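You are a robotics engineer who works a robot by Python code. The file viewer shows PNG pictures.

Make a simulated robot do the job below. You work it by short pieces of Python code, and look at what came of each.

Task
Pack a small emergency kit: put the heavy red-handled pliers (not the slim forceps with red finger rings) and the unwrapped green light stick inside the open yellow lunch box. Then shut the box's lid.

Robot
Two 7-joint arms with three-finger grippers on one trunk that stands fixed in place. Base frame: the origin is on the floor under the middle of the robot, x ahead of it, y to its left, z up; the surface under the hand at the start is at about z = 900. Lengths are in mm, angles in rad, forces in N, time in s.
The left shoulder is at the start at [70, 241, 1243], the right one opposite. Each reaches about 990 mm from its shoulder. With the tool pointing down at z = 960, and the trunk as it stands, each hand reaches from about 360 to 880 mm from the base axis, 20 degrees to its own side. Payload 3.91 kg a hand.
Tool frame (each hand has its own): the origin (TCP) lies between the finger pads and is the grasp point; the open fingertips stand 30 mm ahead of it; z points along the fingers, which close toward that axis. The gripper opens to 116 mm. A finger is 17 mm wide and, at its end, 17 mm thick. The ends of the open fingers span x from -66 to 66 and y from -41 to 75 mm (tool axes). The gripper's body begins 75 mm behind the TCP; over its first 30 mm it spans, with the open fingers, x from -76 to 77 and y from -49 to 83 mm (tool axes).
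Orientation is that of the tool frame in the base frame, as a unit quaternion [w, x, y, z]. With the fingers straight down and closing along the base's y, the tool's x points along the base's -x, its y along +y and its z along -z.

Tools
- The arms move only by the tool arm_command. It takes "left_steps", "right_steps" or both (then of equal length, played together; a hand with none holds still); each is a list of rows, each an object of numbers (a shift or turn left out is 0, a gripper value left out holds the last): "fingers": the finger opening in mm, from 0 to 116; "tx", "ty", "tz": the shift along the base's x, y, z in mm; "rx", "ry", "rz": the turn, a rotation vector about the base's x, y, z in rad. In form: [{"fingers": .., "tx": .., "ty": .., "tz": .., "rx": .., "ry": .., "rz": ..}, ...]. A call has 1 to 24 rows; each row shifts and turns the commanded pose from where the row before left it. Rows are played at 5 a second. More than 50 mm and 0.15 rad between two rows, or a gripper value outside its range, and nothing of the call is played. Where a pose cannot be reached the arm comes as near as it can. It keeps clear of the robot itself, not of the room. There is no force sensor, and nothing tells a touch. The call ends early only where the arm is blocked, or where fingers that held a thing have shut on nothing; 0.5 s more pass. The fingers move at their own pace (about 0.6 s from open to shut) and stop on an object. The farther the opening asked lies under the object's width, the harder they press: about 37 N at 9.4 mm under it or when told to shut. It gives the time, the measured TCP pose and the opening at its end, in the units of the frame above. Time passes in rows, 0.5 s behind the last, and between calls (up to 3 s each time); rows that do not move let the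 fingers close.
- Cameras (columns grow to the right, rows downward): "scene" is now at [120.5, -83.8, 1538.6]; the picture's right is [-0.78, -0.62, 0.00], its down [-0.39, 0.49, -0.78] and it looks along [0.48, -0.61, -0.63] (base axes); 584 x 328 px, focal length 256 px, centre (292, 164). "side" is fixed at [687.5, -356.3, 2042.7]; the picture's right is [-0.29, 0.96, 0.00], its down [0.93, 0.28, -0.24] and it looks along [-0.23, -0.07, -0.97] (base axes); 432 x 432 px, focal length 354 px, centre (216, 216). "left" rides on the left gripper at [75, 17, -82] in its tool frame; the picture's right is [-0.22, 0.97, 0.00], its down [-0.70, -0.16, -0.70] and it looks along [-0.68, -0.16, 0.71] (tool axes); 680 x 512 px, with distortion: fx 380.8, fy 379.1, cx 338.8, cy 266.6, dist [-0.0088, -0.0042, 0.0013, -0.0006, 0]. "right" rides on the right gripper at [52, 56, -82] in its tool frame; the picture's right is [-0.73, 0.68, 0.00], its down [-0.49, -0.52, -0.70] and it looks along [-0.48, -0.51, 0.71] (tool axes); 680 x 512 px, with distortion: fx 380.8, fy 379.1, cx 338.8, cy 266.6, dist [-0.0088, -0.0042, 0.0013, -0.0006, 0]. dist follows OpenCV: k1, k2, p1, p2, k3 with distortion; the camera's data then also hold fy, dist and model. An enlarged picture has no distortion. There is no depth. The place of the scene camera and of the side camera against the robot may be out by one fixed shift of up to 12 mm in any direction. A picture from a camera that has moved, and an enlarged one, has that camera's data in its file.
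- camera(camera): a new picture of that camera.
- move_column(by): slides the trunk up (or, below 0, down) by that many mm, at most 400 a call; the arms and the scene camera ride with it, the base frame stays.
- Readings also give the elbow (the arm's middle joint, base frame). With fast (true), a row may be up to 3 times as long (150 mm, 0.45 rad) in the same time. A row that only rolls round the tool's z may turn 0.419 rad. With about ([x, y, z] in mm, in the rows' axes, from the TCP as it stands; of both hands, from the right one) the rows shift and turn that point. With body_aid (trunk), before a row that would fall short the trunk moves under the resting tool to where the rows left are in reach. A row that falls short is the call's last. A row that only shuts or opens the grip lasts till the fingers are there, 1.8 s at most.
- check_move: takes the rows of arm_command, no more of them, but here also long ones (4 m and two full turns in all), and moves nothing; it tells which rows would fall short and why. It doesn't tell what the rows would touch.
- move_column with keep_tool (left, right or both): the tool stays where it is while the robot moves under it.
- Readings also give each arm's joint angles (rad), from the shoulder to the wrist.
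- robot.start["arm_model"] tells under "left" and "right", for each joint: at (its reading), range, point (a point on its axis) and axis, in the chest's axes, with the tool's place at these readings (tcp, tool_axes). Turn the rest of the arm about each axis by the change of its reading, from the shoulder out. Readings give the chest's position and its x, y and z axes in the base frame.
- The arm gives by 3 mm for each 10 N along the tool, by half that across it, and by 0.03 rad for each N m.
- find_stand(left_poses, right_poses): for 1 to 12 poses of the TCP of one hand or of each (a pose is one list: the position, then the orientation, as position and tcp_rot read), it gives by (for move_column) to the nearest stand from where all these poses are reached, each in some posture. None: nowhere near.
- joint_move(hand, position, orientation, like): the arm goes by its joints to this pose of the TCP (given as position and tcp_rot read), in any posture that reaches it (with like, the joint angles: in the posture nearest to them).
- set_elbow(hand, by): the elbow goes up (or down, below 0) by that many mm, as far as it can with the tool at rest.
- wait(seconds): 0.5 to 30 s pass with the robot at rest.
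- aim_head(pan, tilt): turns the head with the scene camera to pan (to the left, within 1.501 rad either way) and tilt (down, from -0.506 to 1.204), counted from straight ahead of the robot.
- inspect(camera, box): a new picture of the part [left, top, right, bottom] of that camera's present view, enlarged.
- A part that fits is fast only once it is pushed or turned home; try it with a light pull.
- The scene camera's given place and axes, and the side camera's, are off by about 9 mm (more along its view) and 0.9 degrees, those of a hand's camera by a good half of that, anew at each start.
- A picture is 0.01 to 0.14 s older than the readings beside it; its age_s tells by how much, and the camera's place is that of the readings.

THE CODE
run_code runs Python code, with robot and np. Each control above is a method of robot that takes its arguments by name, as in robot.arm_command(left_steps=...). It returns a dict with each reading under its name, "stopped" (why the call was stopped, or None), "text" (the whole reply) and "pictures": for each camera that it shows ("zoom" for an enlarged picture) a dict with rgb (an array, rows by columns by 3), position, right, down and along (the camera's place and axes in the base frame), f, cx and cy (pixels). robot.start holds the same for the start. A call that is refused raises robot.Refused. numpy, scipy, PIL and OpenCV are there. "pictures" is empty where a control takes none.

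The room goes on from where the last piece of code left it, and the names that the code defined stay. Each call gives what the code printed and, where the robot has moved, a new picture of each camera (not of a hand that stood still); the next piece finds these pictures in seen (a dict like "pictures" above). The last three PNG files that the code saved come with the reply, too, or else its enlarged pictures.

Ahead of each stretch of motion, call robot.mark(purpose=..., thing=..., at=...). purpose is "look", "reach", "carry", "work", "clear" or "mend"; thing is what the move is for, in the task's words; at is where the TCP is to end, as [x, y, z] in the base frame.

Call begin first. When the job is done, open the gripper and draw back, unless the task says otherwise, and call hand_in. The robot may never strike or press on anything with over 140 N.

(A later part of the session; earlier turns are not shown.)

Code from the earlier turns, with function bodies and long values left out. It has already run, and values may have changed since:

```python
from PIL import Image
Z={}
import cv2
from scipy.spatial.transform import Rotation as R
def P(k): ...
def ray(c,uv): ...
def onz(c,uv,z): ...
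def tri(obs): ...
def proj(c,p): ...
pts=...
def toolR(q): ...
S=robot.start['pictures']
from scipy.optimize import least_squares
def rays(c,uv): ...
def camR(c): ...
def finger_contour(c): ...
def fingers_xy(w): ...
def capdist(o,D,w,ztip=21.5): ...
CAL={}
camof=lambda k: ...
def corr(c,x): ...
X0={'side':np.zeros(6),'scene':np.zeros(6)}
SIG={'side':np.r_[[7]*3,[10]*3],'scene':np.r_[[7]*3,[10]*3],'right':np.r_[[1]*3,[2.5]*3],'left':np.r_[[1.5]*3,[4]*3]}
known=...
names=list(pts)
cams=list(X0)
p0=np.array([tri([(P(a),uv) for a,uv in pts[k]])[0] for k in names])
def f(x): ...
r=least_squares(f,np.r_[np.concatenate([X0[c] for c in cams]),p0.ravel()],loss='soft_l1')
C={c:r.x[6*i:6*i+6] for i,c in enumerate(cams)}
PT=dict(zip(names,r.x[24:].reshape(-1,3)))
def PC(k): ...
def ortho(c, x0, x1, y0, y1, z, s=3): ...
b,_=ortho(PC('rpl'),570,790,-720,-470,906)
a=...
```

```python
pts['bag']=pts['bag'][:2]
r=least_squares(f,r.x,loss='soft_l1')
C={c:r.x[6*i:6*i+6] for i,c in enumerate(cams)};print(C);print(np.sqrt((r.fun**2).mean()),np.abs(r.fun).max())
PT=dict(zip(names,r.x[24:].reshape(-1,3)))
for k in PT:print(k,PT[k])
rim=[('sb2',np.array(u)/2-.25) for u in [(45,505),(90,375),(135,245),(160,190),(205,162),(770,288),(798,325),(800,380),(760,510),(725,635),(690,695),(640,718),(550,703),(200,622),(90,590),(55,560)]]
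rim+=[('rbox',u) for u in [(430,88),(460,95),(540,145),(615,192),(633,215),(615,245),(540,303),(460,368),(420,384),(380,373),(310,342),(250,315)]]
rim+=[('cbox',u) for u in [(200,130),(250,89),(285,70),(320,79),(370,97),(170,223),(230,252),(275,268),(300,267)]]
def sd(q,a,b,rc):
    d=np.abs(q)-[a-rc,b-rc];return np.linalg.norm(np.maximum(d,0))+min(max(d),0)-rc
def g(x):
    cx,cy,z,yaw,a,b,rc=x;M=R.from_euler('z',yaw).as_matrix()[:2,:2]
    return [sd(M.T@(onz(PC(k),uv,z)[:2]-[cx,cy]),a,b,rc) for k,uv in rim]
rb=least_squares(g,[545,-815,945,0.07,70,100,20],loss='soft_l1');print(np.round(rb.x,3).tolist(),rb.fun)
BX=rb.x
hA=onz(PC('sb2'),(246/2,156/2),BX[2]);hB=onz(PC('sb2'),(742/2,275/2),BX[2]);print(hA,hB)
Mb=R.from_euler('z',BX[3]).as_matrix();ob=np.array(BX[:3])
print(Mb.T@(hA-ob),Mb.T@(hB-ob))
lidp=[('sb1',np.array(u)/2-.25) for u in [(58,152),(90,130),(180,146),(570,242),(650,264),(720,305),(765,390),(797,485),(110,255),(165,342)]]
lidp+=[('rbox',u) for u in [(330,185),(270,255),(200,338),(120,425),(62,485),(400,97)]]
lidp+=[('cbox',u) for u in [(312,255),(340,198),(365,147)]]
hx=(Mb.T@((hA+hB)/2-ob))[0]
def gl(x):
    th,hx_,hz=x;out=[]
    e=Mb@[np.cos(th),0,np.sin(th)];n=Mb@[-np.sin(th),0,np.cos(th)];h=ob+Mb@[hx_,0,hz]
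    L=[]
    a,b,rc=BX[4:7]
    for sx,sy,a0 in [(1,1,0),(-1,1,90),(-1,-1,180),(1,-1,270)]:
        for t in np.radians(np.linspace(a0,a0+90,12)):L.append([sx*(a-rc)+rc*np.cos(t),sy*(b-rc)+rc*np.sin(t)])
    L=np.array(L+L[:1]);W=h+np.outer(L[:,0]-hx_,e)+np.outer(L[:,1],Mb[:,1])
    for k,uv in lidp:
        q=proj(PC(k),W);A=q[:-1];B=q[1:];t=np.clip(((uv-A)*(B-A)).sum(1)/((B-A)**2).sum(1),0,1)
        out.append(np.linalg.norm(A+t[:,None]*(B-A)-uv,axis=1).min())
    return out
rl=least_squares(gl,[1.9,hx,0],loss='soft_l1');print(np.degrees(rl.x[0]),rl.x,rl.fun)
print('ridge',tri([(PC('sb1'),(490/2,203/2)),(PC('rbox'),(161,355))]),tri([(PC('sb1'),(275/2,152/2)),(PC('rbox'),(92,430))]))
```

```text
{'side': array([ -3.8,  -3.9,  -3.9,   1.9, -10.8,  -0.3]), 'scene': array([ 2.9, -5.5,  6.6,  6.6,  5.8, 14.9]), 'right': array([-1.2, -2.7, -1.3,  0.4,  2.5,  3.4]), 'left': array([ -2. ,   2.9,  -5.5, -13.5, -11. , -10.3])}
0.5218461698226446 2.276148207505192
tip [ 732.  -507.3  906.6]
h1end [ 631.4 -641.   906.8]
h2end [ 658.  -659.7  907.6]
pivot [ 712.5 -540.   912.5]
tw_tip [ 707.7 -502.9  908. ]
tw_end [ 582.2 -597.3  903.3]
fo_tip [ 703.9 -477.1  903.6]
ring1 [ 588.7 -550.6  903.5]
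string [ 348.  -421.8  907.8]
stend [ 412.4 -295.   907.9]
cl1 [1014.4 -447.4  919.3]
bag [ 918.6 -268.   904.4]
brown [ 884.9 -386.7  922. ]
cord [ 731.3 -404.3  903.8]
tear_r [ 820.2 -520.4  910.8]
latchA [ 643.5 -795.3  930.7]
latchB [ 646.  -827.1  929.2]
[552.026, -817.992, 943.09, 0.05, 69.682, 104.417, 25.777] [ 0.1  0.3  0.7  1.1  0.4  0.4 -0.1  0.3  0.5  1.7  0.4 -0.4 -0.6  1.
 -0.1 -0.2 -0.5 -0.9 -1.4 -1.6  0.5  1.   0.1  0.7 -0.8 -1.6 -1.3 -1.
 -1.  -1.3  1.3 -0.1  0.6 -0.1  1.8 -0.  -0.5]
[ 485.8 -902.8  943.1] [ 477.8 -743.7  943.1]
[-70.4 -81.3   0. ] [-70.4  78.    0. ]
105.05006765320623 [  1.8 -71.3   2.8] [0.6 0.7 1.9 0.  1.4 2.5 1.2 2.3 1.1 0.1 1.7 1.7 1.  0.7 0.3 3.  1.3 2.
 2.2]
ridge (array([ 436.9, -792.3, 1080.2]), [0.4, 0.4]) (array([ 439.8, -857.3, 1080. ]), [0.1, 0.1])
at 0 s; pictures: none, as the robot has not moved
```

```python
def orthoF(c,org,ang,u0,u1,v0,v1,z,s=4):
    # frame: u along angle ang (picture right), v = u turned +90deg (picture up)
    eu=np.array([np.cos(ang),np.sin(ang)]);ev=np.array([-eu[1],eu[0]])
    us=np.arange(u0,u1,1/s);vs=np.arange(v1,v0,-1/s);VV,UU=np.meshgrid(vs,us,indexing='ij')
    W=np.array(org[:2])+UU.ravel()[:,None]*eu+VV.ravel()[:,None]*ev
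    uv=proj(c,np.c_[W,np.full(len(W),z)]).reshape(*UU.shape,2).astype(np.float32)
    im=cv2.remap(c['rgb'],uv[...,0],uv[...,1],cv2.INTER_CUBIC)
    T=lambda p:(int(round(((np.array(p[:2])-org[:2])@eu-u0)*s)),int(round((v1-(np.array(p[:2])-org[:2])@ev)*s)))
    ov=im.copy()
    for u in range(int(np.ceil(u0/20))*20,int(u1)+1,20):
        X=int((u-u0)*s);cv2.line(ov,(X,0),(X,im.shape[0]),(0,0,0),1);cv2.putText(im,str(u),(X+2,12),0,.4,(0,0,160),1)
    for v in range(int(np.ceil(v0/20))*20,int(v1)+1,20):
        Y=int((v1-v)*s);cv2.line(ov,(0,Y),(im.shape[1],Y),(0,0,0),1);cv2.putText(im,str(v),(2,Y-2),0,.4,(0,0,160),1)
    return cv2.addWeighted(im,.8,ov,.2,0),T
def Rdown(ax): # tool pointing down with tool x at heading ax
    x=np.array([np.cos(ax),np.sin(ax),0]);z=np.array([0,0,-1.]);return np.stack([x,np.cross(z,x),z],1)
def drawf(im,T,p,ax,w,col,s=4):
    for q in fingers_xy(w):
        cv2.circle(im,T(np.array(p[:2])+(Rdown(ax)@np.r_[q,0])[:2]),int(8.5*s),col,1,cv2.LINE_AA)
    cv2.drawMarker(im,T(p),col,cv2.MARKER_CROSS,10)
tip=PT['tip'];mid=(PT['h1end']+PT['h2end'])/2;ang=np.arctan2(*(tip-mid)[[1,0]]);print(np.degrees(ang))
eu=np.array([np.cos(ang),np.sin(ang),0]);ev=np.array([-eu[1],eu[0],0])
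ims=[]
for (u,v,da,w0,w1) in [(-98,-7.5,np.radians(-10),55,69),(-98,7.5,np.radians(190),55,69)]:
    im,T=orthoF(PC('spl'),tip,ang,-190,20,-70,70,906)
    g_=tip+u*eu+v*ev
    drawf(im,T,g_,ang+da,w0,(0,255,0));drawf(im,T,g_,ang+da,w1,(0,255,255));ims.append(im)
Image.fromarray(np.vstack(ims)).save('g.png')
sa=np.arctan2(*(PT['stend']-PT['string'])[[1,0]]);print(np.degrees(sa))
a,T=orthoF(PC('sst'),PT['string'],sa,-30,180,-50,50,908);b,T=orthoF(PC('cst'),PT['string'],sa,-30,180,-50,50,908)
Image.fromarray(np.vstack([a,b])).save('g2.png')
```

```text
58.591175311767785
63.09478851297364
at 0 s; pictures: g.png, g2.png
```

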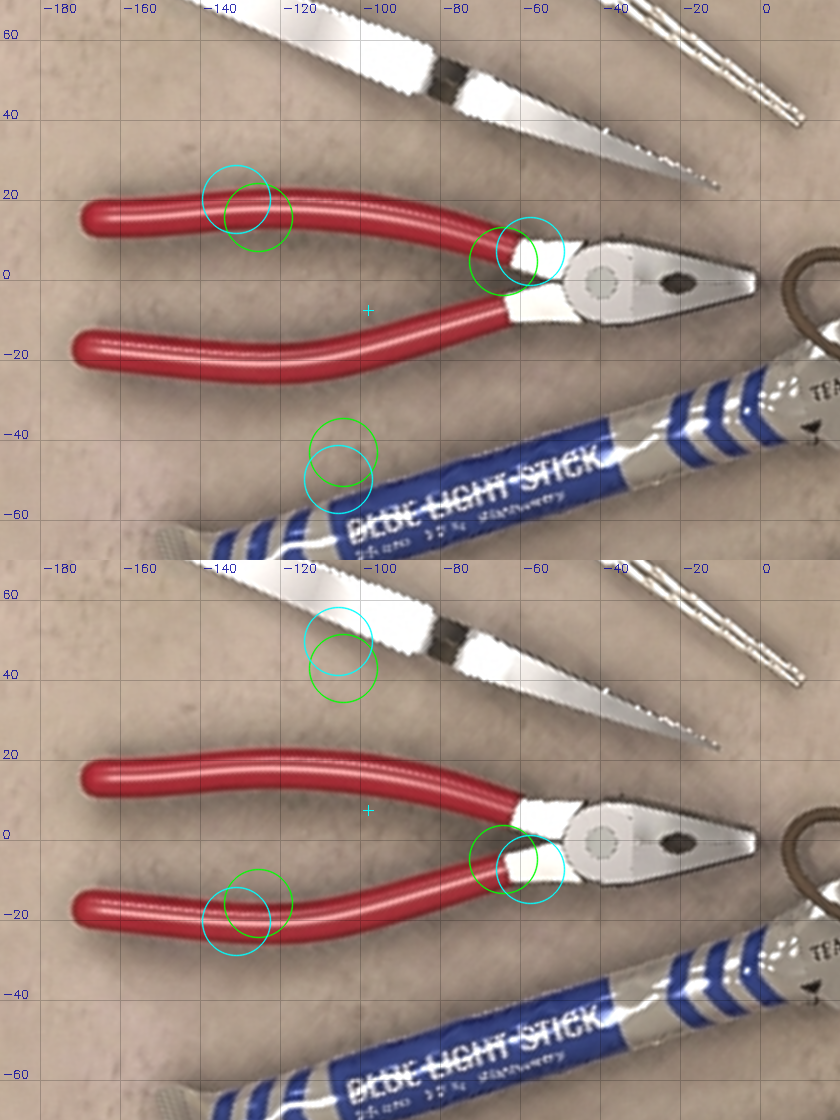

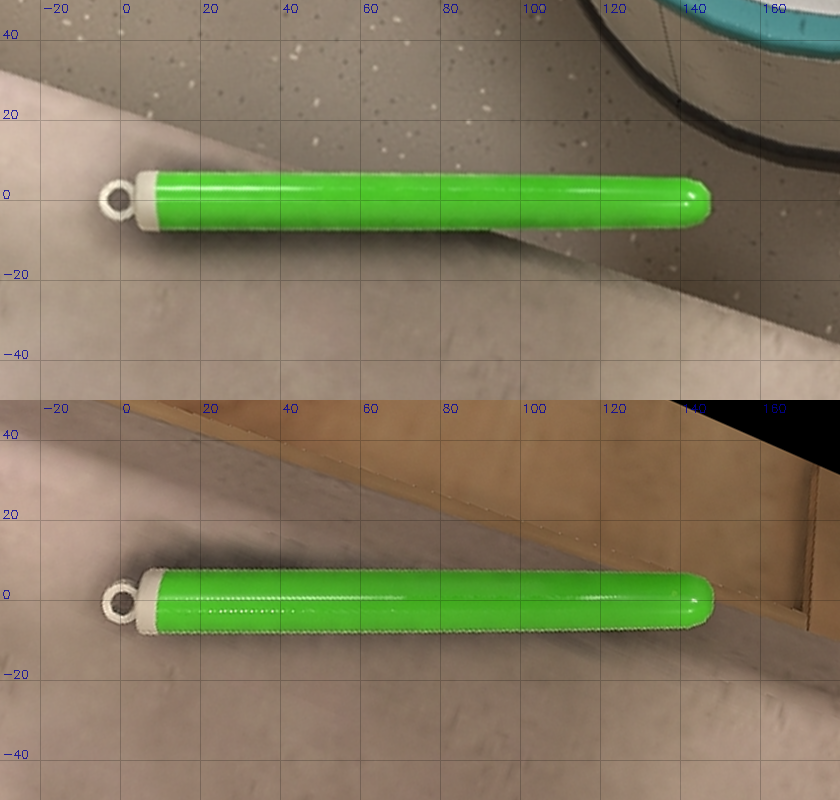

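```python
up=np.array([(-170,16),(-166,20),(-140,22),(-120,23),(-100,21.5),(-80,17.5),(-62,11),(-45,10),(-35,9),(0,3)],float)
lo=np.array([(-172,-17),(-167,-22),(-140,-25),(-122,-26),(-100,-23),(-80,-16.5),(-63,-11),(-40,-11),(0,-3)],float)
tw=np.array([(-145,70),(-88,47),(-76,43),(-40,31),(-11,23)],float);bl=np.array([(-140,-63),(-108,-56),(-40,-35),(0,-22),(20,-12)],float)
def pd(q,L):
    A=L[:-1];B=L[1:];t=np.clip(((q-A)*(B-A)).sum(1)/((B-A)**2).sum(1),0,1);return np.linalg.norm(A+t[:,None]*(B-A)-q,axis=1).min()
def fpos(u,v,da,w): return np.array([u,v])+(np.c_[fingers_xy(w),np.zeros(3)]@Rdown(da).T)[:,:2]
for u in [-90,-95,-100,-105]:
    def e(x):
        F=fpos(u,*x);return [pd(F[0],lo)-8.5,pd(F[1],up)-8.5,pd(F[2],up)-8.5]
    x=least_squares(e,[12,-.1,75]).x
    F=fpos(u,x[0],x[1],x[2]+12)
    print(u,np.round(x,3).tolist(),fpos(u,*x).round(0).tolist(),pd(F[0],bl)-8.5,pd(F[1],tw)-8.5,pd(F[2],tw)-8.5)
def Q(M):
    q=R.from_matrix(M).as_quat();return [float(q[3]),float(q[0]),float(q[1]),float(q[2])]
def row(dp,dr=(0,0,0),w=None):
    d=dict(tx=float(dp[0]),ty=float(dp[1]),tz=float(dp[2]),rx=float(dr[0]),ry=float(dr[1]),rz=float(dr[2]))
    if w is not None:d['fingers']=float(w)
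    return d
def longrows(p,M,way):
    out=[]
    for q,N in way:
        out.append(row(np.array(q)-p,R.from_matrix(N@M.T).as_rotvec()));p=np.array(q,float);M=N
    return out
p0_=np.array(robot.start['right_position']);M0=toolR(robot.start['right_tcp_rot'])
d=np.radians
for bx in [(532,-830),(560,-830),(590,-810)]:
    way=[((672,-586,1020),Rdown(d(51))),((672,-586,931),Rdown(d(51))),((672,-586,1010),Rdown(d(51))),((*bx,1010),Rdown(d(85))),((*bx,935),Rdown(d(85))),((*bx,1010),Rdown(d(85))),((520,-620,1020),Rdown(d(80))),((375,-355,1000),Rdown(d(63))),((375,-355,931),Rdown(d(63)))]
    print(bx,robot.check_move(right_steps=longrows(p0_,M0,way))['text'])
```

```text
-90 [6.489, -0.189, 59.362] [[-97.0, -31.0], [-54.0, 19.0], [-119.0, 31.0]] 6.875131415505207 3.591356830250362 15.55344058061453
-95 [6.252, -0.18, 60.427] [[-102.0, -32.0], [-59.0, 19.0], [-125.0, 31.0]] 7.463851357497056 4.749866000613913 17.8589440199136
-100 [6.376, -0.154, 61.483] [[-106.0, -32.0], [-63.0, 21.0], [-131.0, 31.0]] 8.073367902138859 4.995486976193817 20.54229508325665
-105 [6.686, -0.121, 62.794] [[-110.0, -33.0], [-68.0, 22.0], [-137.0, 31.0]] 8.615804998447846 4.716692367878686 23.38904723962623
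(532, -830) every row is in reach
(560, -830) right hand would fall short: row 5, 6 (row 5: the arm is stretched; short by 38.0 mm and 0.0 rad; another posture of the arm reaches the last pose; with body_aid the robot looks for a place from which the rows are in reach)
(590, -810) right hand would fall short: row 4, 5, 6 (row 4: the arm is stretched; short by 11.0 mm and 0.035 rad; another posture of the arm reaches the last pose; with body_aid the robot looks for a place from which the rows are in reach)
at 0 s; pictures: scene, side
```

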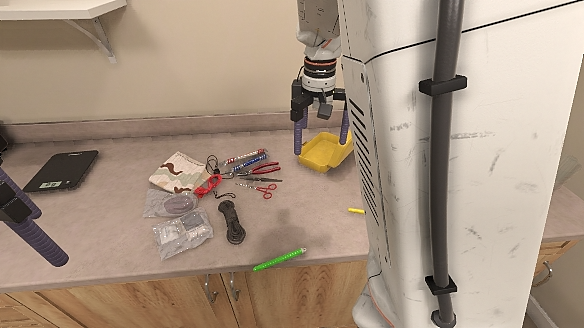

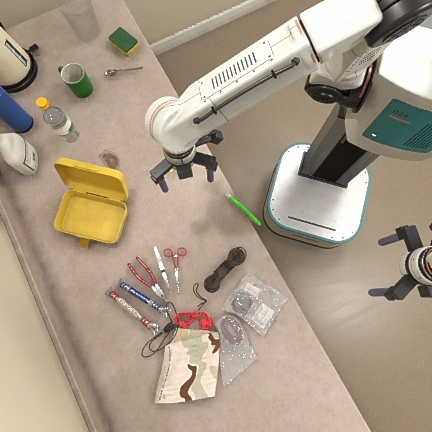

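```python
AM=robot.start['arm_model']['right']
CH=np.array(robot.start['chest position']);CA=np.array(robot.start['chest axes']).T
def fk(q,dz=0):
    M=np.eye(3);t=np.zeros(3);J=[]
    for i in range(7):
        a=np.array(AM['axis'][i]);a/=np.linalg.norm(a);p=np.array(AM['point'][i])
        J.append(M@p+t)
        Ri=R.from_rotvec(a*(q[i]-AM['at'][i])).as_matrix()
        t=M@(p-Ri@p)+t;M=M@Ri
    o=CH+[0,0,dz]
    return o+CA@(M@np.array(AM['tcp'])+t),CA@M@np.array(AM['tool_axes']).T,np.array(J)@CA.T+o
print(fk(AM['at']))
LIM=np.array(AM['range'])
def ik(p,M,q0,dz=0,wq=0.3):
    def e(q):
        a,b,_=fk(q,dz);return np.r_[a-p,300*R.from_matrix(b@M.T).as_rotvec(),wq*(q-q0)]
    r=least_squares(e,np.clip(q0,LIM[:,0]+1e-4,LIM[:,1]-1e-4),bounds=(LIM[:,0],LIM[:,1]));return r.x,np.linalg.norm(r.fun[:6])
def follow(way,q,dz=0,n=8):
    p,M,_=fk(q,dz)
    for pp,N in way:
        rv=R.from_matrix(N@M.T).as_rotvec()
        for t in np.linspace(0,1,n+1)[1:]:
            q,e=ik(p+t*(np.array(pp)-p),R.from_rotvec(t*rv).as_matrix()@M,q,dz)
        p=np.array(pp,float);M=N;J=fk(q,dz)[2]
        print(pp,np.round(q,2).tolist(),round(e,1),'elbow',J[3],'w',J[5])
    return q
way=[((672,-586,1020),Rdown(d(51))),((672,-586,931),Rdown(d(51))),((672,-586,1010),Rdown(d(51))),((535,-830,1010),Rdown(d(85))),((535,-830,935),Rdown(d(85))),((560,-830,935),Rdown(d(85)))]
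for dz in [0,-50]: follow(way,np.array(AM['at']),dz)
for p in [(535,-830,935),(550,-830,935),(565,-830,935),(575,-810,935),(585,-815,935)]:
    print(p,robot.find_stand(right_poses=[list(p)+Q(Rdown(d(88)))])['text'])
```

```text
(array([ 403.8, -522.2, 1219.9]), array([[-1., -0.,  0.],
       [-0.,  1., -0.],
       [-0., -0., -1.]]), array([[  69.8, -164.5, 1242.2],
       [  69.9, -240.4, 1242.3],
       [  97.9, -231.4, 1349.4],
       [ 184.8, -234.8, 1595.6],
       [ 265.2, -331.1, 1566.3],
       [ 403.3, -522.1, 1444.9],
       [ 403.4, -522.2, 1389.9]]))
(672, -586, 1020) [1.98, 0.15, -0.83, 1.03, 1.16, -1.42, 1.8] 0.0 elbow [ 411.3 -320.2 1365.2] w [ 672. -586. 1245.]
(672, -586, 931) [1.83, 0.18, -0.79, 0.99, 1.18, -1.29, 1.74] 0.0 elbow [ 423.7 -328.2 1314. ] w [ 672. -586. 1156.]
(672, -586, 1010) [1.96, 0.15, -0.83, 1.03, 1.16, -1.4, 1.79] 0.0 elbow [ 413.  -320.7 1360. ] w [ 672. -586. 1235.]
(535, -830, 1010) [1.85, 0.73, -0.81, 0.52, 1.1, -1.62, 1.09] 0.0 elbow [ 326.3 -504.4 1293.5] w [ 535. -830. 1235.]
(535, -830, 935) [1.67, 0.76, -0.73, 0.45, 1.14, -1.54, 1.07] 0.0 elbow [ 324.5 -511.  1243.4] w [ 535. -830. 1160.]
(560, -830, 935) [1.5, 0.81, -0.74, 0.17, 1.31, -1.67, 1.22] 6.7 elbow [ 306.  -524.5 1202.4] w [ 554.7 -823.6 1160.6]
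(672, -586, 1020) [2.04, 0.15, -0.85, 1.01, 1.16, -1.5, 1.85] 0.0 elbow [ 402.5 -318.3 1338.4] w [ 672. -586. 1245.]
(672, -586, 931) [1.92, 0.16, -0.82, 1.02, 1.18, -1.36, 1.77] 0.0 elbow [ 417.9 -322.2 1293.4] w [ 672. -586. 1156.]
(672, -586, 1010) [2.03, 0.15, -0.85, 1.02, 1.16, -1.49, 1.84] 0.0 elbow [ 404.4 -318.3 1333.9] w [ 672. -586. 1235.]
(535, -830, 1010) [1.94, 0.72, -0.84, 0.5, 1.09, -1.71, 1.14] 0.0 elbow [ 321.1 -504.  1266.2] w [ 535. -830. 1235.]
(535, -830, 935) [1.8, 0.74, -0.79, 0.51, 1.11, -1.58, 1.07] 0.0 elbow [ 327.4 -505.7 1229. ] w [ 535. -830. 1160.]
(560, -830, 935) [1.61, 0.82, -0.72, 0.17, 1.24, -1.75, 1.27] 3.7 elbow [ 307.2 -525.9 1176.6] w [ 557.1 -826.4 1160.1]
(535, -830, 935) by: None
(550, -830, 935) by: None
(565, -830, 935) by: None
(575, -810, 935) by: None
(585, -815, 935) by: None
at 0 s; pictures: scene, side
```

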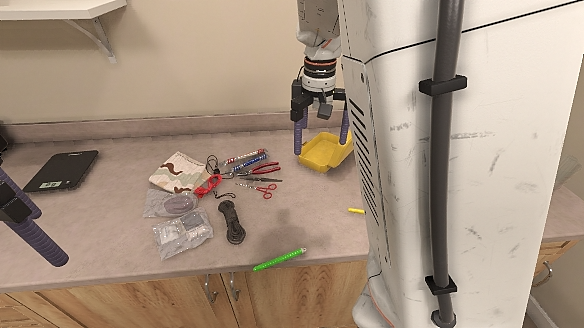

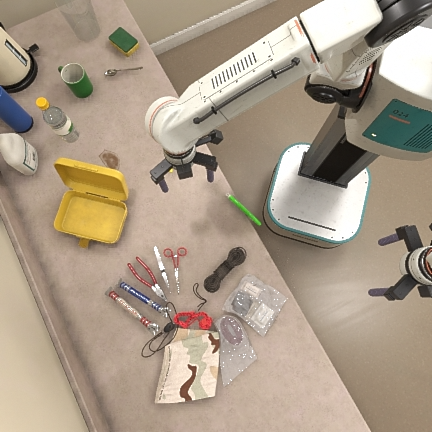

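```python
for u in [-94,-98,-102]:
    def e(x):
        F=fpos(u,*x);return [pd(F[0],up)-8.5,pd(F[1],lo)-8.5,pd(F[2],lo)-8.5]
    x=least_squares(e,[-8,np.pi+.15,65]).x
    F=fpos(u,x[0],x[1],x[2]+14)
    print(u,np.round(x,3).tolist(),fpos(u,*x).round(0).tolist(),[round(v-8.5,1) for v in (pd(F[0],tw),pd(F[1],bl),pd(F[2],bl),pd(F[0],up),pd(F[1],lo),pd(F[2],lo))])
GU,GV,GA,GW=-98,-8.3,np.pi+d(12),76
G=tip+GU*eu+GV*ev;GH=ang+GA;print(G,np.degrees(GH))
im,T=orthoF(PC('spl'),tip,ang,-190,20,-70,70,906);drawf(im,T,G,GH,62,(0,255,0));drawf(im,T,G,GH,GW,(0,255,255));Image.fromarray(im).save('g.png')
way=[((*G[:2],990),Rdown(GH)),((*G[:2],931),Rdown(GH)),((*G[:2],1010),Rdown(GH)),((640,-700,1020),Rdown(d(150))),((535,-805,1010),Rdown(d(105))),((535,-805,935),Rdown(d(105))),((535,-805,1010),Rdown(d(105))),((520,-620,1020),Rdown(d(80))),((375,-355,1000),Rdown(d(63))),((375,-355,931),Rdown(d(63)))]
print(robot.check_move(right_steps=longrows(p0_,M0,way))['text'])
follow(way,np.array(AM['at']))
from scipy.special import comb
def bez(Pn,t):
    Pn=np.array(Pn,float);n=len(Pn)-1;return sum(comb(n,i)*(1-t)[:,None]**(n-i)*t[:,None]**i*Pn[i] for i in range(n+1))
def sm(t,a=0,b=1):
    t=np.clip((t-a)/(b-a),0,1);return t*t*(3-2*t)
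def sample(pos,rots,ws,vmax=40,wmax=.13,ramp=3):
    # dense path -> rows with soft start and stop
    ds=np.linalg.norm(np.diff(pos,axis=0),axis=1)/vmax
    da=(rots[1:]*rots[:-1].inv()).magnitude()/wmax
    s=np.r_[0,np.cumsum((ds**4+da**4)**.25)];L=s[-1]
    n=1
    while True:
        v=np.minimum(1,np.minimum(np.arange(1,n+1),np.arange(n,0,-1))/(ramp+.0))
        if v.sum()>=L:break
        n+=1
    idx=np.r_[0,np.round(np.interp(np.cumsum(v)/v.sum()*L,s,np.arange(len(s)))).astype(int)];idx[-1]=len(s)-1
    rows=[row(pos[b]-pos[a],(rots[b]*rots[a].inv()).as_rotvec(),None if ws is None else ws[b]) for a,b in zip(idx[:-1],idx[1:])]
    return rows,idx
tt=np.linspace(0,1,2001)
def slerp(Ma,Mb_,f): return R.from_rotvec(np.outer(f,R.from_matrix(Mb_@Ma.T).as_rotvec()))*R.from_matrix(Ma)
pre=np.r_[G[:2],985]
rows,_=sample(bez([p0_,p0_*.4+.6*np.r_[G[:2],1170],pre+[0,0,90],pre],tt),slerp(M0,Rdown(GH),sm(tt,0,.95)),116+(GW-116)*sm(tt,.1,.7))
print(len(rows));[print({k:round(v,2) for k,v in r_.items()}) for r_ in rows]
print(robot.check_move(right_steps=rows)['text'])
```

```text
-94 [-7.917, 3.365, 61.214] [[-103.0, 30.0], [-123.0, -34.0], [-57.0, -19.0]] [np.float64(6.8), np.float64(12.1), np.float64(7.3), np.float64(6.7), np.float64(5.0), np.float64(2.1)]
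-98 [-7.743, 3.361, 61.382] [[-107.0, 31.0], [-127.0, -34.0], [-61.0, -19.0]] [np.float64(7.9), np.float64(13.3), np.float64(8.4), np.float64(6.7), np.float64(5.0), np.float64(2.1)]
-102 [-7.894, 3.341, 61.867] [[-110.0, 31.0], [-132.0, -34.0], [-65.0, -20.0]] [np.float64(8.9), np.float64(14.6), np.float64(8.6), np.float64(6.7), np.float64(4.9), np.float64(3.2)]
[ 688.1 -595.2  906.6] 250.59117531176776
every row is in reach
(np.float64(688.0526113963076), np.float64(-595.2449140914032), 990) [2.04, 0.43, -0.3, 0.9, 0.46, -1.29, -1.43] 0.0 elbow [ 380.1 -405.  1363.5] w [ 688.1 -595.2 1215. ]
(np.float64(688.0526113963076), np.float64(-595.2449140914032), 931) [1.93, 0.45, -0.27, 0.86, 0.46, -1.22, -1.47] 0.0 elbow [ 390.3 -408.1 1327.4] w [ 688.1 -595.2 1156. ]
(np.float64(688.0526113963076), np.float64(-595.2449140914032), 1010) [2.07, 0.43, -0.31, 0.9, 0.46, -1.33, -1.42] 0.0 elbow [ 376.4 -404.  1374. ] w [ 688.1 -595.2 1235. ]
(640, -700, 1020) [1.99, 0.51, -0.57, 0.74, 0.78, -1.47, 0.15] 0.0 elbow [ 368.5 -436.5 1344.4] w [ 640.1 -700.  1245. ]
(535, -805, 1010) [2.01, 0.67, -0.72, 0.74, 0.86, -1.46, 0.7] 0.0 elbow [ 330.  -488.1 1337.6] w [ 535. -805. 1235.]
(535, -805, 935) [1.85, 0.7, -0.65, 0.7, 0.88, -1.36, 0.65] 0.0 elbow [ 336.2 -494.8 1291.4] w [ 535. -805. 1160.]
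(535, -805, 1010) [2.01, 0.67, -0.72, 0.74, 0.86, -1.46, 0.7] 0.0 elbow [ 330.  -488.  1337.5] w [ 535. -805. 1235.]
(520, -620, 1020) [2.27, 0.19, -0.82, 1.55, 0.93, -1.09, 0.92] 0.0 elbow [ 358.9 -333.1 1456.6] w [ 520. -620. 1245.]
(375, -355, 1000) [2.62, -0.31, -0.51, 2.43, 1.17, -0.69, 0.98] 0.0 elbow [ 273.1 -143.4 1537.8] w [ 375. -355. 1225.]
(375, -355, 931) [2.47, -0.14, -0.42, 2.4, 1.3, -0.45, 0.73] 0.0 elbow [ 322.1 -203.1 1512.6] w [ 375. -355. 1156.]
15
{'tx': 12.27, 'ty': -3.09, 'tz': -2.32, 'rx': 0.0, 'ry': 0.0, 'rz': 0.0, 'fingers': 116.0}
{'tx': 24.15, 'ty': -6.07, 'tz': -5.59, 'rx': 0.0, 'ry': 0.0, 'rz': 0.02, 'fingers': 116.0}
{'tx': 35.33, 'ty': -8.89, 'tz': -10.75, 'rx': 0.0, 'ry': 0.0, 'rz': 0.06, 'fingers': 115.21}
{'tx': 32.05, 'ty': -8.06, 'tz': -12.67, 'rx': 0.0, 'ry': 0.0, 'rz': 0.09, 'fingers': 111.61}
{'tx': 28.06, 'ty': -7.06, 'tz': -13.68, 'rx': 0.0, 'ry': 0.0, 'rz': 0.11, 'fingers': 106.29}
{'tx': 24.54, 'ty': -6.17, 'tz': -14.28, 'rx': 0.0, 'ry': 0.0, 'rz': 0.11, 'fingers': 100.22}
{'tx': 21.78, 'ty': -5.48, 'tz': -14.83, 'rx': 0.0, 'ry': 0.0, 'rz': 0.12, 'fingers': 94.0}
{'tx': 19.61, 'ty': -4.93, 'tz': -15.49, 'rx': 0.0, 'ry': 0.0, 'rz': 0.12, 'fingers': 88.05}
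{'tx': 17.86, 'ty': -4.49, 'tz': -16.35, 'rx': 0.0, 'ry': 0.0, 'rz': 0.12, 'fingers': 82.74}
{'tx': 16.46, 'ty': -4.14, 'tz': -17.63, 'rx': 0.0, 'ry': 0.0, 'rz': 0.12, 'fingers': 78.53}
{'tx': 15.31, 'ty': -3.85, 'tz': -19.65, 'rx': 0.0, 'ry': 0.0, 'rz': 0.12, 'fingers': 76.16}
{'tx': 14.26, 'ty': -3.59, 'tz': -23.12, 'rx': 0.0, 'ry': 0.0, 'rz': 0.12, 'fingers': 76.0}
{'tx': 12.72, 'ty': -3.2, 'tz': -30.16, 'rx': 0.0, 'ry': 0.0, 'rz': 0.1, 'fingers': 76.0}
{'tx': 5.3, 'ty': -1.33, 'tz': -24.83, 'rx': 0.0, 'ry': 0.0, 'rz': 0.03, 'fingers': 76.0}
{'tx': 0.74, 'ty': -0.19, 'tz': -12.84, 'rx': 0.0, 'ry': 0.0, 'rz': 0.0, 'fingers': 76.0}
every row is in reach
at 0 s; pictures: scene, side, g.png
```

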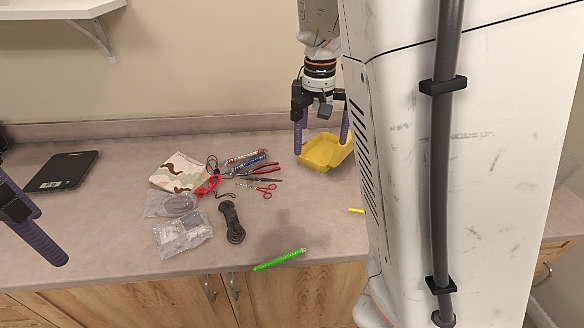

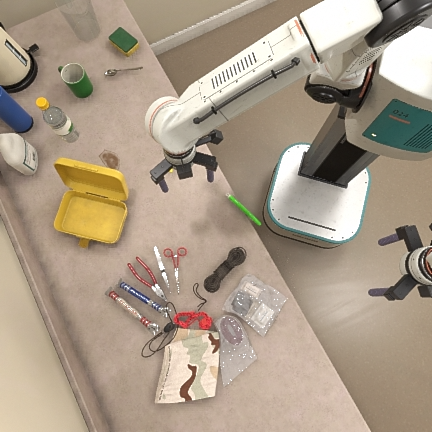

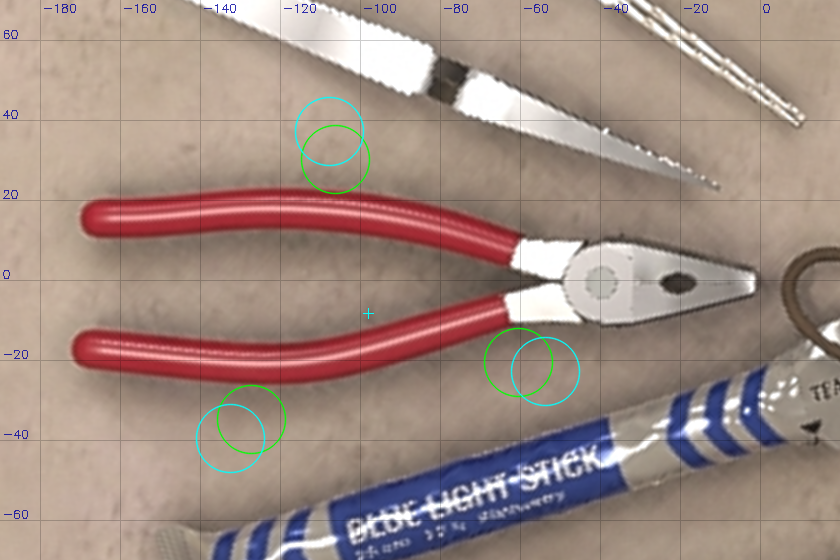

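```python
GU,GV,GA,GW=-98,-9.3,np.pi+d(11.5),79
G=tip+GU*eu+GV*ev;GH=ang+GA
pre=np.r_[G[:2],980]
rows,_=sample(bez([p0_,p0_*.4+.6*np.r_[G[:2],1170],pre+[0,0,90],pre],tt),slerp(M0,Rdown(GH),sm(tt,0,.95)),116+(GW-116)*sm(tt,.1,.7))
for r_ in rows:
    if r_['fingers']<GW+4:r_['fingers']=GW
robot.mark(purpose='reach',thing='heavy red-handled pliers',at=[float(G[0]),float(G[1]),931.5])
o1=robot.arm_command(right_steps=rows);print(o1['text']);print(pre,Q(Rdown(GH)))
print(o1['pictures'].keys())
```

```text
t: 4.2
left_position: [514.5, -6.3, 1267.8]
left_tcp_rot: [0.0, 0.0, 1.0, 0.001]
left_grip_width: 116.1
left_joint angles: [2.354, 0.363, 1.26, 1.655, 1.695, 1.864, -2.573]
left_elbow: [329.6, 342.5, 1488.8]
right_position: [688.1, -594.1, 982.5]
right_tcp_rot: [0.001, -0.573, 0.819, 0.0]
right_grip_width: 78.8
right_joint angles: [2.042, 0.401, -0.361, 0.939, 0.524, -1.255, -1.471]
right_elbow: [385.3, -394.2, 1372.6]
right joints allow a turn about the tool's z of: [4.538, -1.92]
trunk travel left (down, up): [-780.0, 60.0]
chest position: [5.5, -1.9, 1242.1]
chest axes: [[1.0, 0.0, -0.0045], [0.0, 1.0, 0.0014], [0.0045, -0.0014, 1.0]]
head pan, tilt: [-0.899, 0.677]
[ 688.9 -595.8  980. ] [0.0, -0.5742280168949849, 0.8186954162647139, 0.0]
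dict_keys([])
at 4 s; pictures: scene, right, side
```

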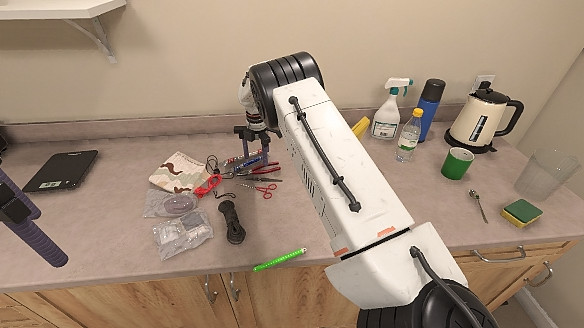

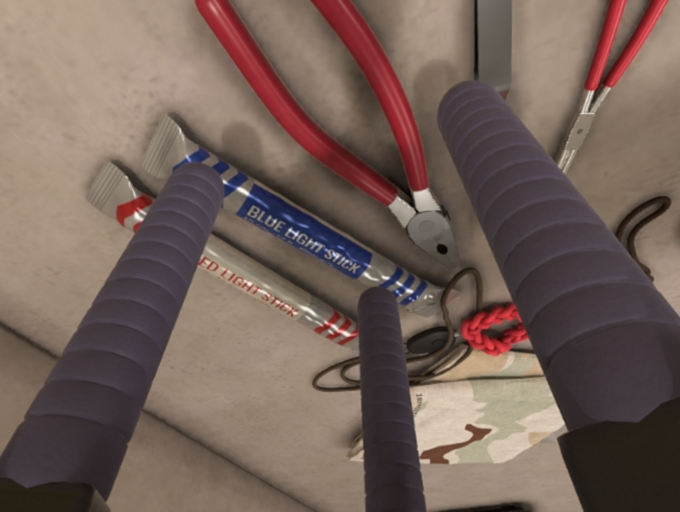

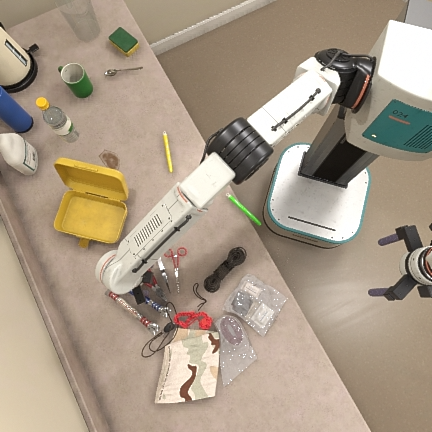

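```python
c1=seen['right'];V1=dict(seen)
Rt=toolR(o1['right_tcp_rot']);p1=np.array(o1['right_position'])
print(Rt.T@(c1['position']-p1),CAL['right']['o0'],R.from_matrix(Rt.T@camR(c1)@CAL['right']['R0'].T).as_rotvec()*1000)
uv=finger_contour(c1);dd=rays(c1,uv);uv0=finger_contour(S['right']);dd0=rays(S['right'],uv0)
o0=CAL['right']['o0'];R0=CAL['right']['R0']
def f2(x):
    M=(R.from_rotvec(x[3:6]/1000).as_matrix()@R0).T
    return np.r_[capdist(o0+x[:3],dd0@M,116)-x[6],capdist(o0+x[:3],dd@M,x[7])-x[6]]
r=least_squares(f2,np.r_[CAL['right']['do'],CAL['right']['dr']*1000,8.3,79],loss='cauchy',f_scale=.15);print(np.round(r.x,2).tolist(),np.median(abs(r.fun)))
OC=o0+r.x[:3];RC=R.from_rotvec(r.x[3:6]/1000).as_matrix()@R0
ON=np.array([52.2,56.3,-82.]) # nominal mount
def tcp_of(c):
    Rt=camR(c)@R0.T;return c['position']-Rt@ON,Rt
def hand(c):
    p,Rt=tcp_of(c);c=dict(c);c['position']=p+Rt@OC;c['right'],c['down'],c['along']=(Rt@RC).T;return c
print(tcp_of(c1)[0],tcp_of(S['right'])[0])
H1=hand(c1);H0=hand(P('rpl'))
ims=[]
for c in [H1,H0]:
    im,T=orthoF(c,tip,ang,-190,20,-80,60,907);drawf(im,T,p1,GH,79,(0,255,255));ims.append(im)
Image.fromarray(np.vstack(ims)).save('g.png')
Z['r1a']=robot.inspect(camera='right',box=[330,150,530,300])
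Z['r1b']=robot.inspect(camera='right',box=[60,0,400,255])
```

```text
[ 52.1  56.2 -81.3] [ 52.8  57.1 -81.8] [ 2.5 -1.4  1. ]
[0.94, -2.65, 1.25, 0.44, 3.23, -3.72, 8.32, 78.64] 0.09312425571143468
[ 688.5 -594.1  982. ] [ 407.  -523.9 1219. ]
at 4 s; pictures: g.png
```

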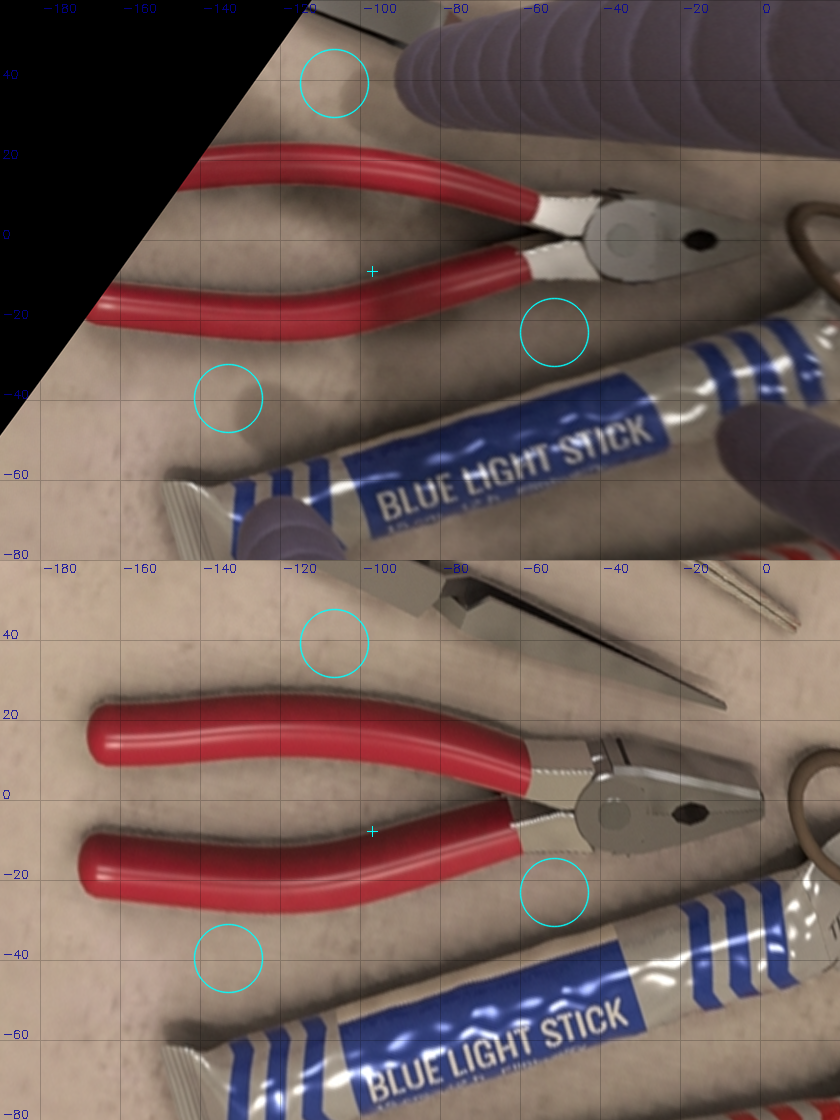

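```python
def plane(c,W,shape):
    uv=proj(c,W).reshape(*shape,2).astype(np.float32)
    g=cv2.remap(c['rgb'].astype(np.float32).mean(2),uv[...,0],uv[...,1],cv2.INTER_LINEAR)
    return cv2.GaussianBlur(g,(0,0),1.5)-cv2.GaussianBlur(g,(0,0),6)
for (u0,u1,v0,v1) in [(-190,-150,-52,-32),(-210,-165,-110,-60),(-140,-105,-8,8)]:
    VV,UU=np.meshgrid(np.arange(v0,v1,.5),np.arange(u0,u1,.5),indexing='ij');res=[]
    for z in np.arange(892,908,.5):
      for dv in np.arange(-2,2.1,.5):
        W=tip+UU.ravel()[:,None]*eu+VV.ravel()[:,None]*ev;W[:,2]=z
        a=plane(H1,W+dv*np.array([.2,.98,0]),UU.shape)[5:-5,5:-5];b=plane(H0,W,UU.shape)[5:-5,5:-5]
        res.append((round(float(np.corrcoef(a.ravel(),b.ravel())[0,1]),2),float(z),float(dv)))
    print(sorted(res)[-3:])
```

```text
[(0.15, 901.0, 2.0), (0.15, 901.5, 1.5), (0.15, 901.5, 2.0)]
[(0.08, 906.5, 2.0), (0.08, 907.0, 2.0), (0.08, 907.5, 2.0)]
[(0.77, 903.0, 0.0), (0.77, 903.5, -0.5), (0.78, 903.0, -0.5)]
at 4 s; pictures: none, as the robot has not moved
```

```python
HF=hand(S['right'])
ims=[]
for c in [H1,HF]:
    im,T=orthoF(c,tip,ang,-260,60,-200,140,900,s=2)
    im=np.clip((im.astype(float)-cv2.GaussianBlur(im,(0,0),15))*3+128,0,255).astype(np.uint8);ims.append(im)
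Image.fromarray(np.hstack(ims)).save('g.png')
Image.fromarray(P('r1a')['rgb']).save('a.png');Image.fromarray(P('r1b')['rgb']).save('b.png')
```

```text
at 4 s; pictures: g.png, a.png, b.png
```

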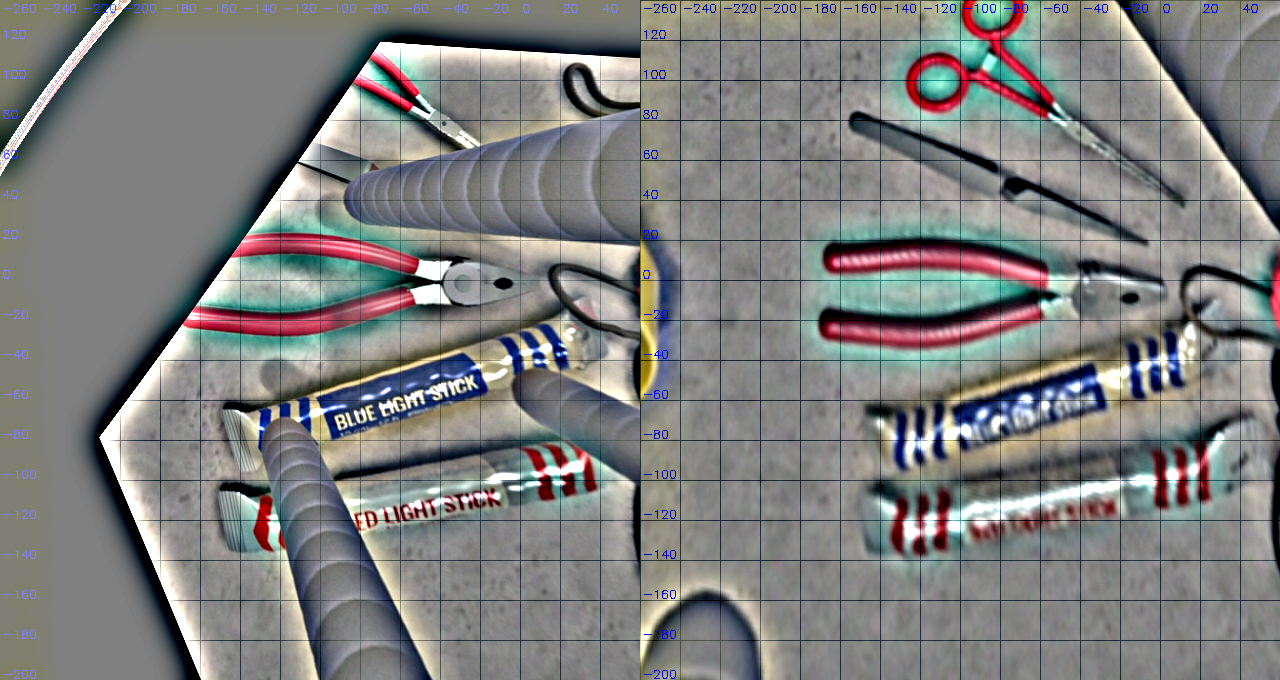

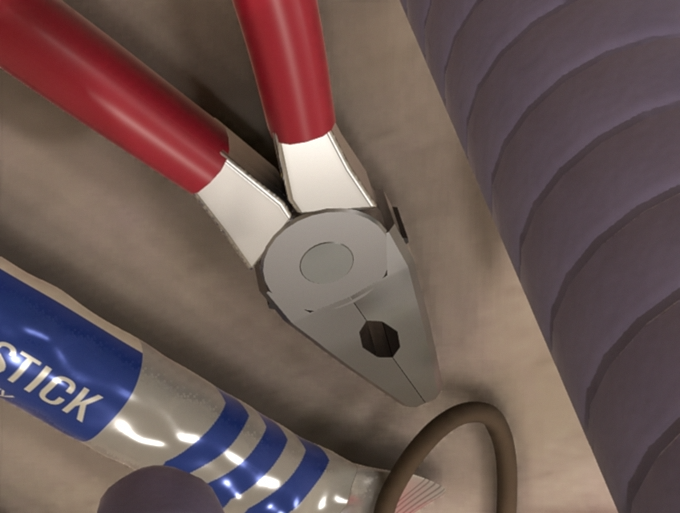

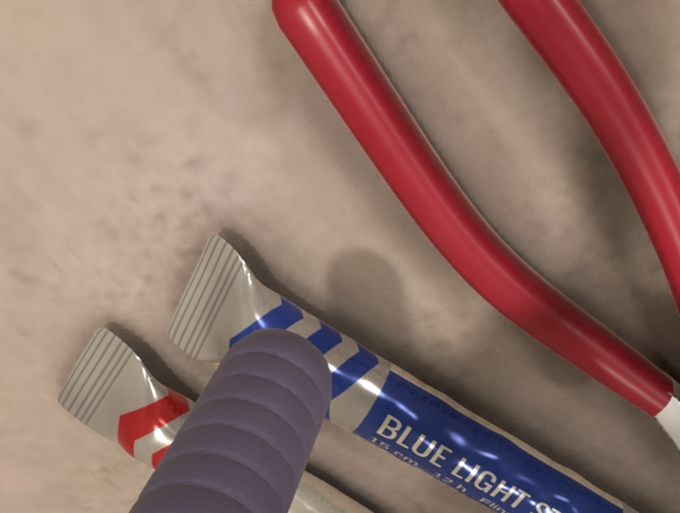

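```python
A_=hand(P('r1a'));B_=hand(P('r1b'))
print('pivot',tri([(A_,(327,262)),(H0,(407,247))]),'hole',tri([(A_,(379,338)),(H0,(456,236))]))
print('blue c',tri([(B_,(219,234)),(H0,(144,397))]),tri([(B_,(167,336)),(H0,(157,425))]))
print('red c',tri([(B_,(105,328)),(H0,(150,453))]),tri([(B_,(57,402)),(H0,(165,489))]))
print('forceps',tri([(H1,(580,131)),(H0,(397,75))]))
for (u0,u1,v0,v1) in [(-200,-158,-100,-55),(-60,20,-190,-140)]:
    VV,UU=np.meshgrid(np.arange(v0,v1,.5),np.arange(u0,u1,.5),indexing='ij');res=[]
    for z in np.arange(894,908,.5):
      for dv in np.arange(-3,3.1,.5):
        W=tip+UU.ravel()[:,None]*eu+VV.ravel()[:,None]*ev;W[:,2]=z
        a=plane(H1,W+dv*np.array([.4,.9,0]),UU.shape)[5:-5,5:-5];b=plane(HF,W,UU.shape)[5:-5,5:-5]
        res.append((round(float(np.corrcoef(a.ravel(),b.ravel())[0,1]),2),float(z),float(dv)))
    print(sorted(res)[-3:])
```

```text
pivot (array([ 710.7, -539.5,  913. ]), [0.3, 0.3]) hole (array([ 720.8, -523.4,  912.2]), [0.2, 0.2])
blue c (array([ 703.1, -664.6,  911.6]), [0.1, 0.1]) (array([ 744.2, -680.9,  891.3]), [3.0, 3.0])
red c (array([ 735.2, -685.9,  911.2]), [0.1, 0.1]) (array([ 758.2, -695.1,  914.2]), [0.2, 0.2])
forceps (array([ 644.3, -502.9,  905.5]), [0.1, 0.1])
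[(0.33, 905.0, 1.5), (0.34, 903.5, 1.5), (0.34, 904.0, 1.5)]
[(0.32, 896.0, 3.0), (0.33, 895.0, 3.0), (0.33, 895.5, 3.0)]
at 4 s; pictures: none, as the robot has not moved
```

```python
D=np.array([.6,-1.0,-50.])
rows=[row(D*f_) for f_ in (.2,.33,.27,.14,.06)]+[row((0,0,0),w=66),row((0,0,0),w=48)]
o2=robot.arm_command(right_steps=rows);print(o2['text'])
```

```text
t: 6.7
left_position: [514.4, -6.3, 1267.8]
left_tcp_rot: [0.0, 0.0, 1.0, 0.001]
left_grip_width: 116.1
left_joint angles: [2.353, 0.363, 1.26, 1.655, 1.695, 1.864, -2.573]
left_elbow: [329.6, 342.5, 1488.8]
right_position: [690.0, -596.3, 929.6]
right_tcp_rot: [0.0, -0.573, 0.819, 0.0]
right_grip_width: 60.4
right_joint angles: [1.941, 0.419, -0.326, 0.897, 0.515, -1.197, -1.492]
right_elbow: [391.0, -403.3, 1334.7]
right joints allow a turn about the tool's z of: [4.712, -1.92]
trunk travel left (down, up): [-780.0, 60.0]
chest position: [5.3, -1.9, 1242.1]
chest axes: [[1.0, 0.0, -0.0042], [0.0001, 1.0, 0.0014], [0.0042, -0.0014, 1.0]]
head pan, tilt: [-0.899, 0.677]
at 7 s; pictures: scene, right, side
```

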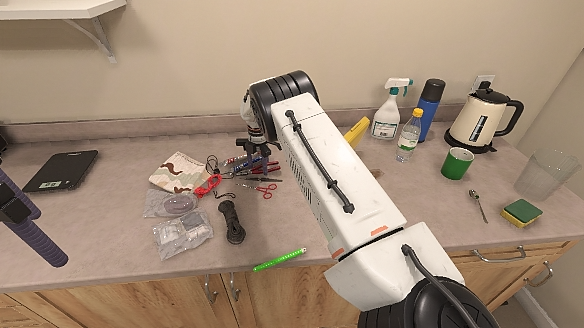

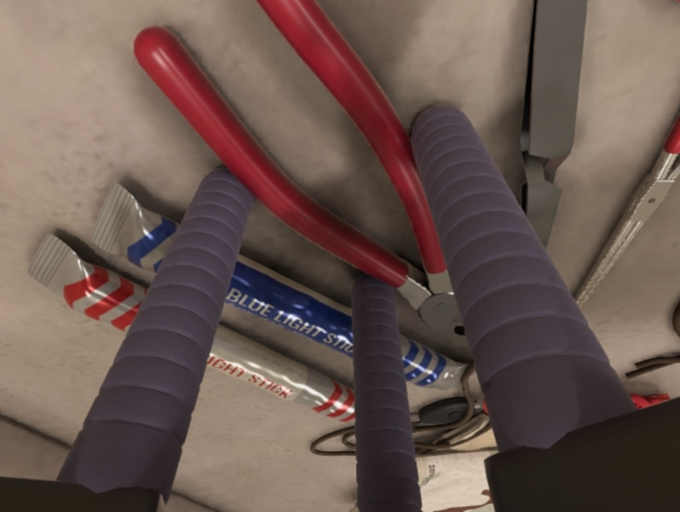

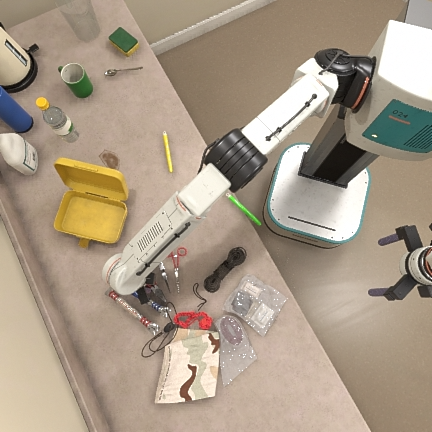

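```python
V2=dict(seen)
CMD=pre+D;CM=Rdown(GH)
loc=lambda p:Mb.T@(np.array(p)-np.r_[ob[:2],0]);glo=lambda l:np.r_[ob[:2],0]+Mb@np.array(l,float)
print([loc(onz(PC('sb2'),np.array(u)/2,903)) for u in [(185,390),(145,510),(400,262),(650,318)]])
print('wall',[onz(corr(S['right'],C['right']),u,900) for u in [(200,351),(350,349),(600,345)]])
PL=glo((-25,12,934));print(PL)
robot.mark(purpose='carry',thing='heavy red-handled pliers',at=[float(v) for v in PL])
D=np.array([0,0,45.])
o3=robot.arm_command(right_steps=[row(D*f_) for f_ in (.12,.28,.36,.24)]);CMD=CMD+D
print(o3['stopped'],o3['right_position'],o3['right_grip_width'])
```

```text
[array([ -1.3, -94.2, 903. ]), array([ 38.2, -93.5, 903. ]), array([-57., -42., 903.]), array([-58.3,  40.4, 903. ])]
wall [array([  582.3, -1094.3,   900. ]), array([ 782.2, -896.8,  900. ]), array([1109.7, -571.5,  900. ])]
[ 526.5 -807.3  934. ]
None [688.9, -595.2, 975.4] 60.4
at 8 s; pictures: scene, right, side
```

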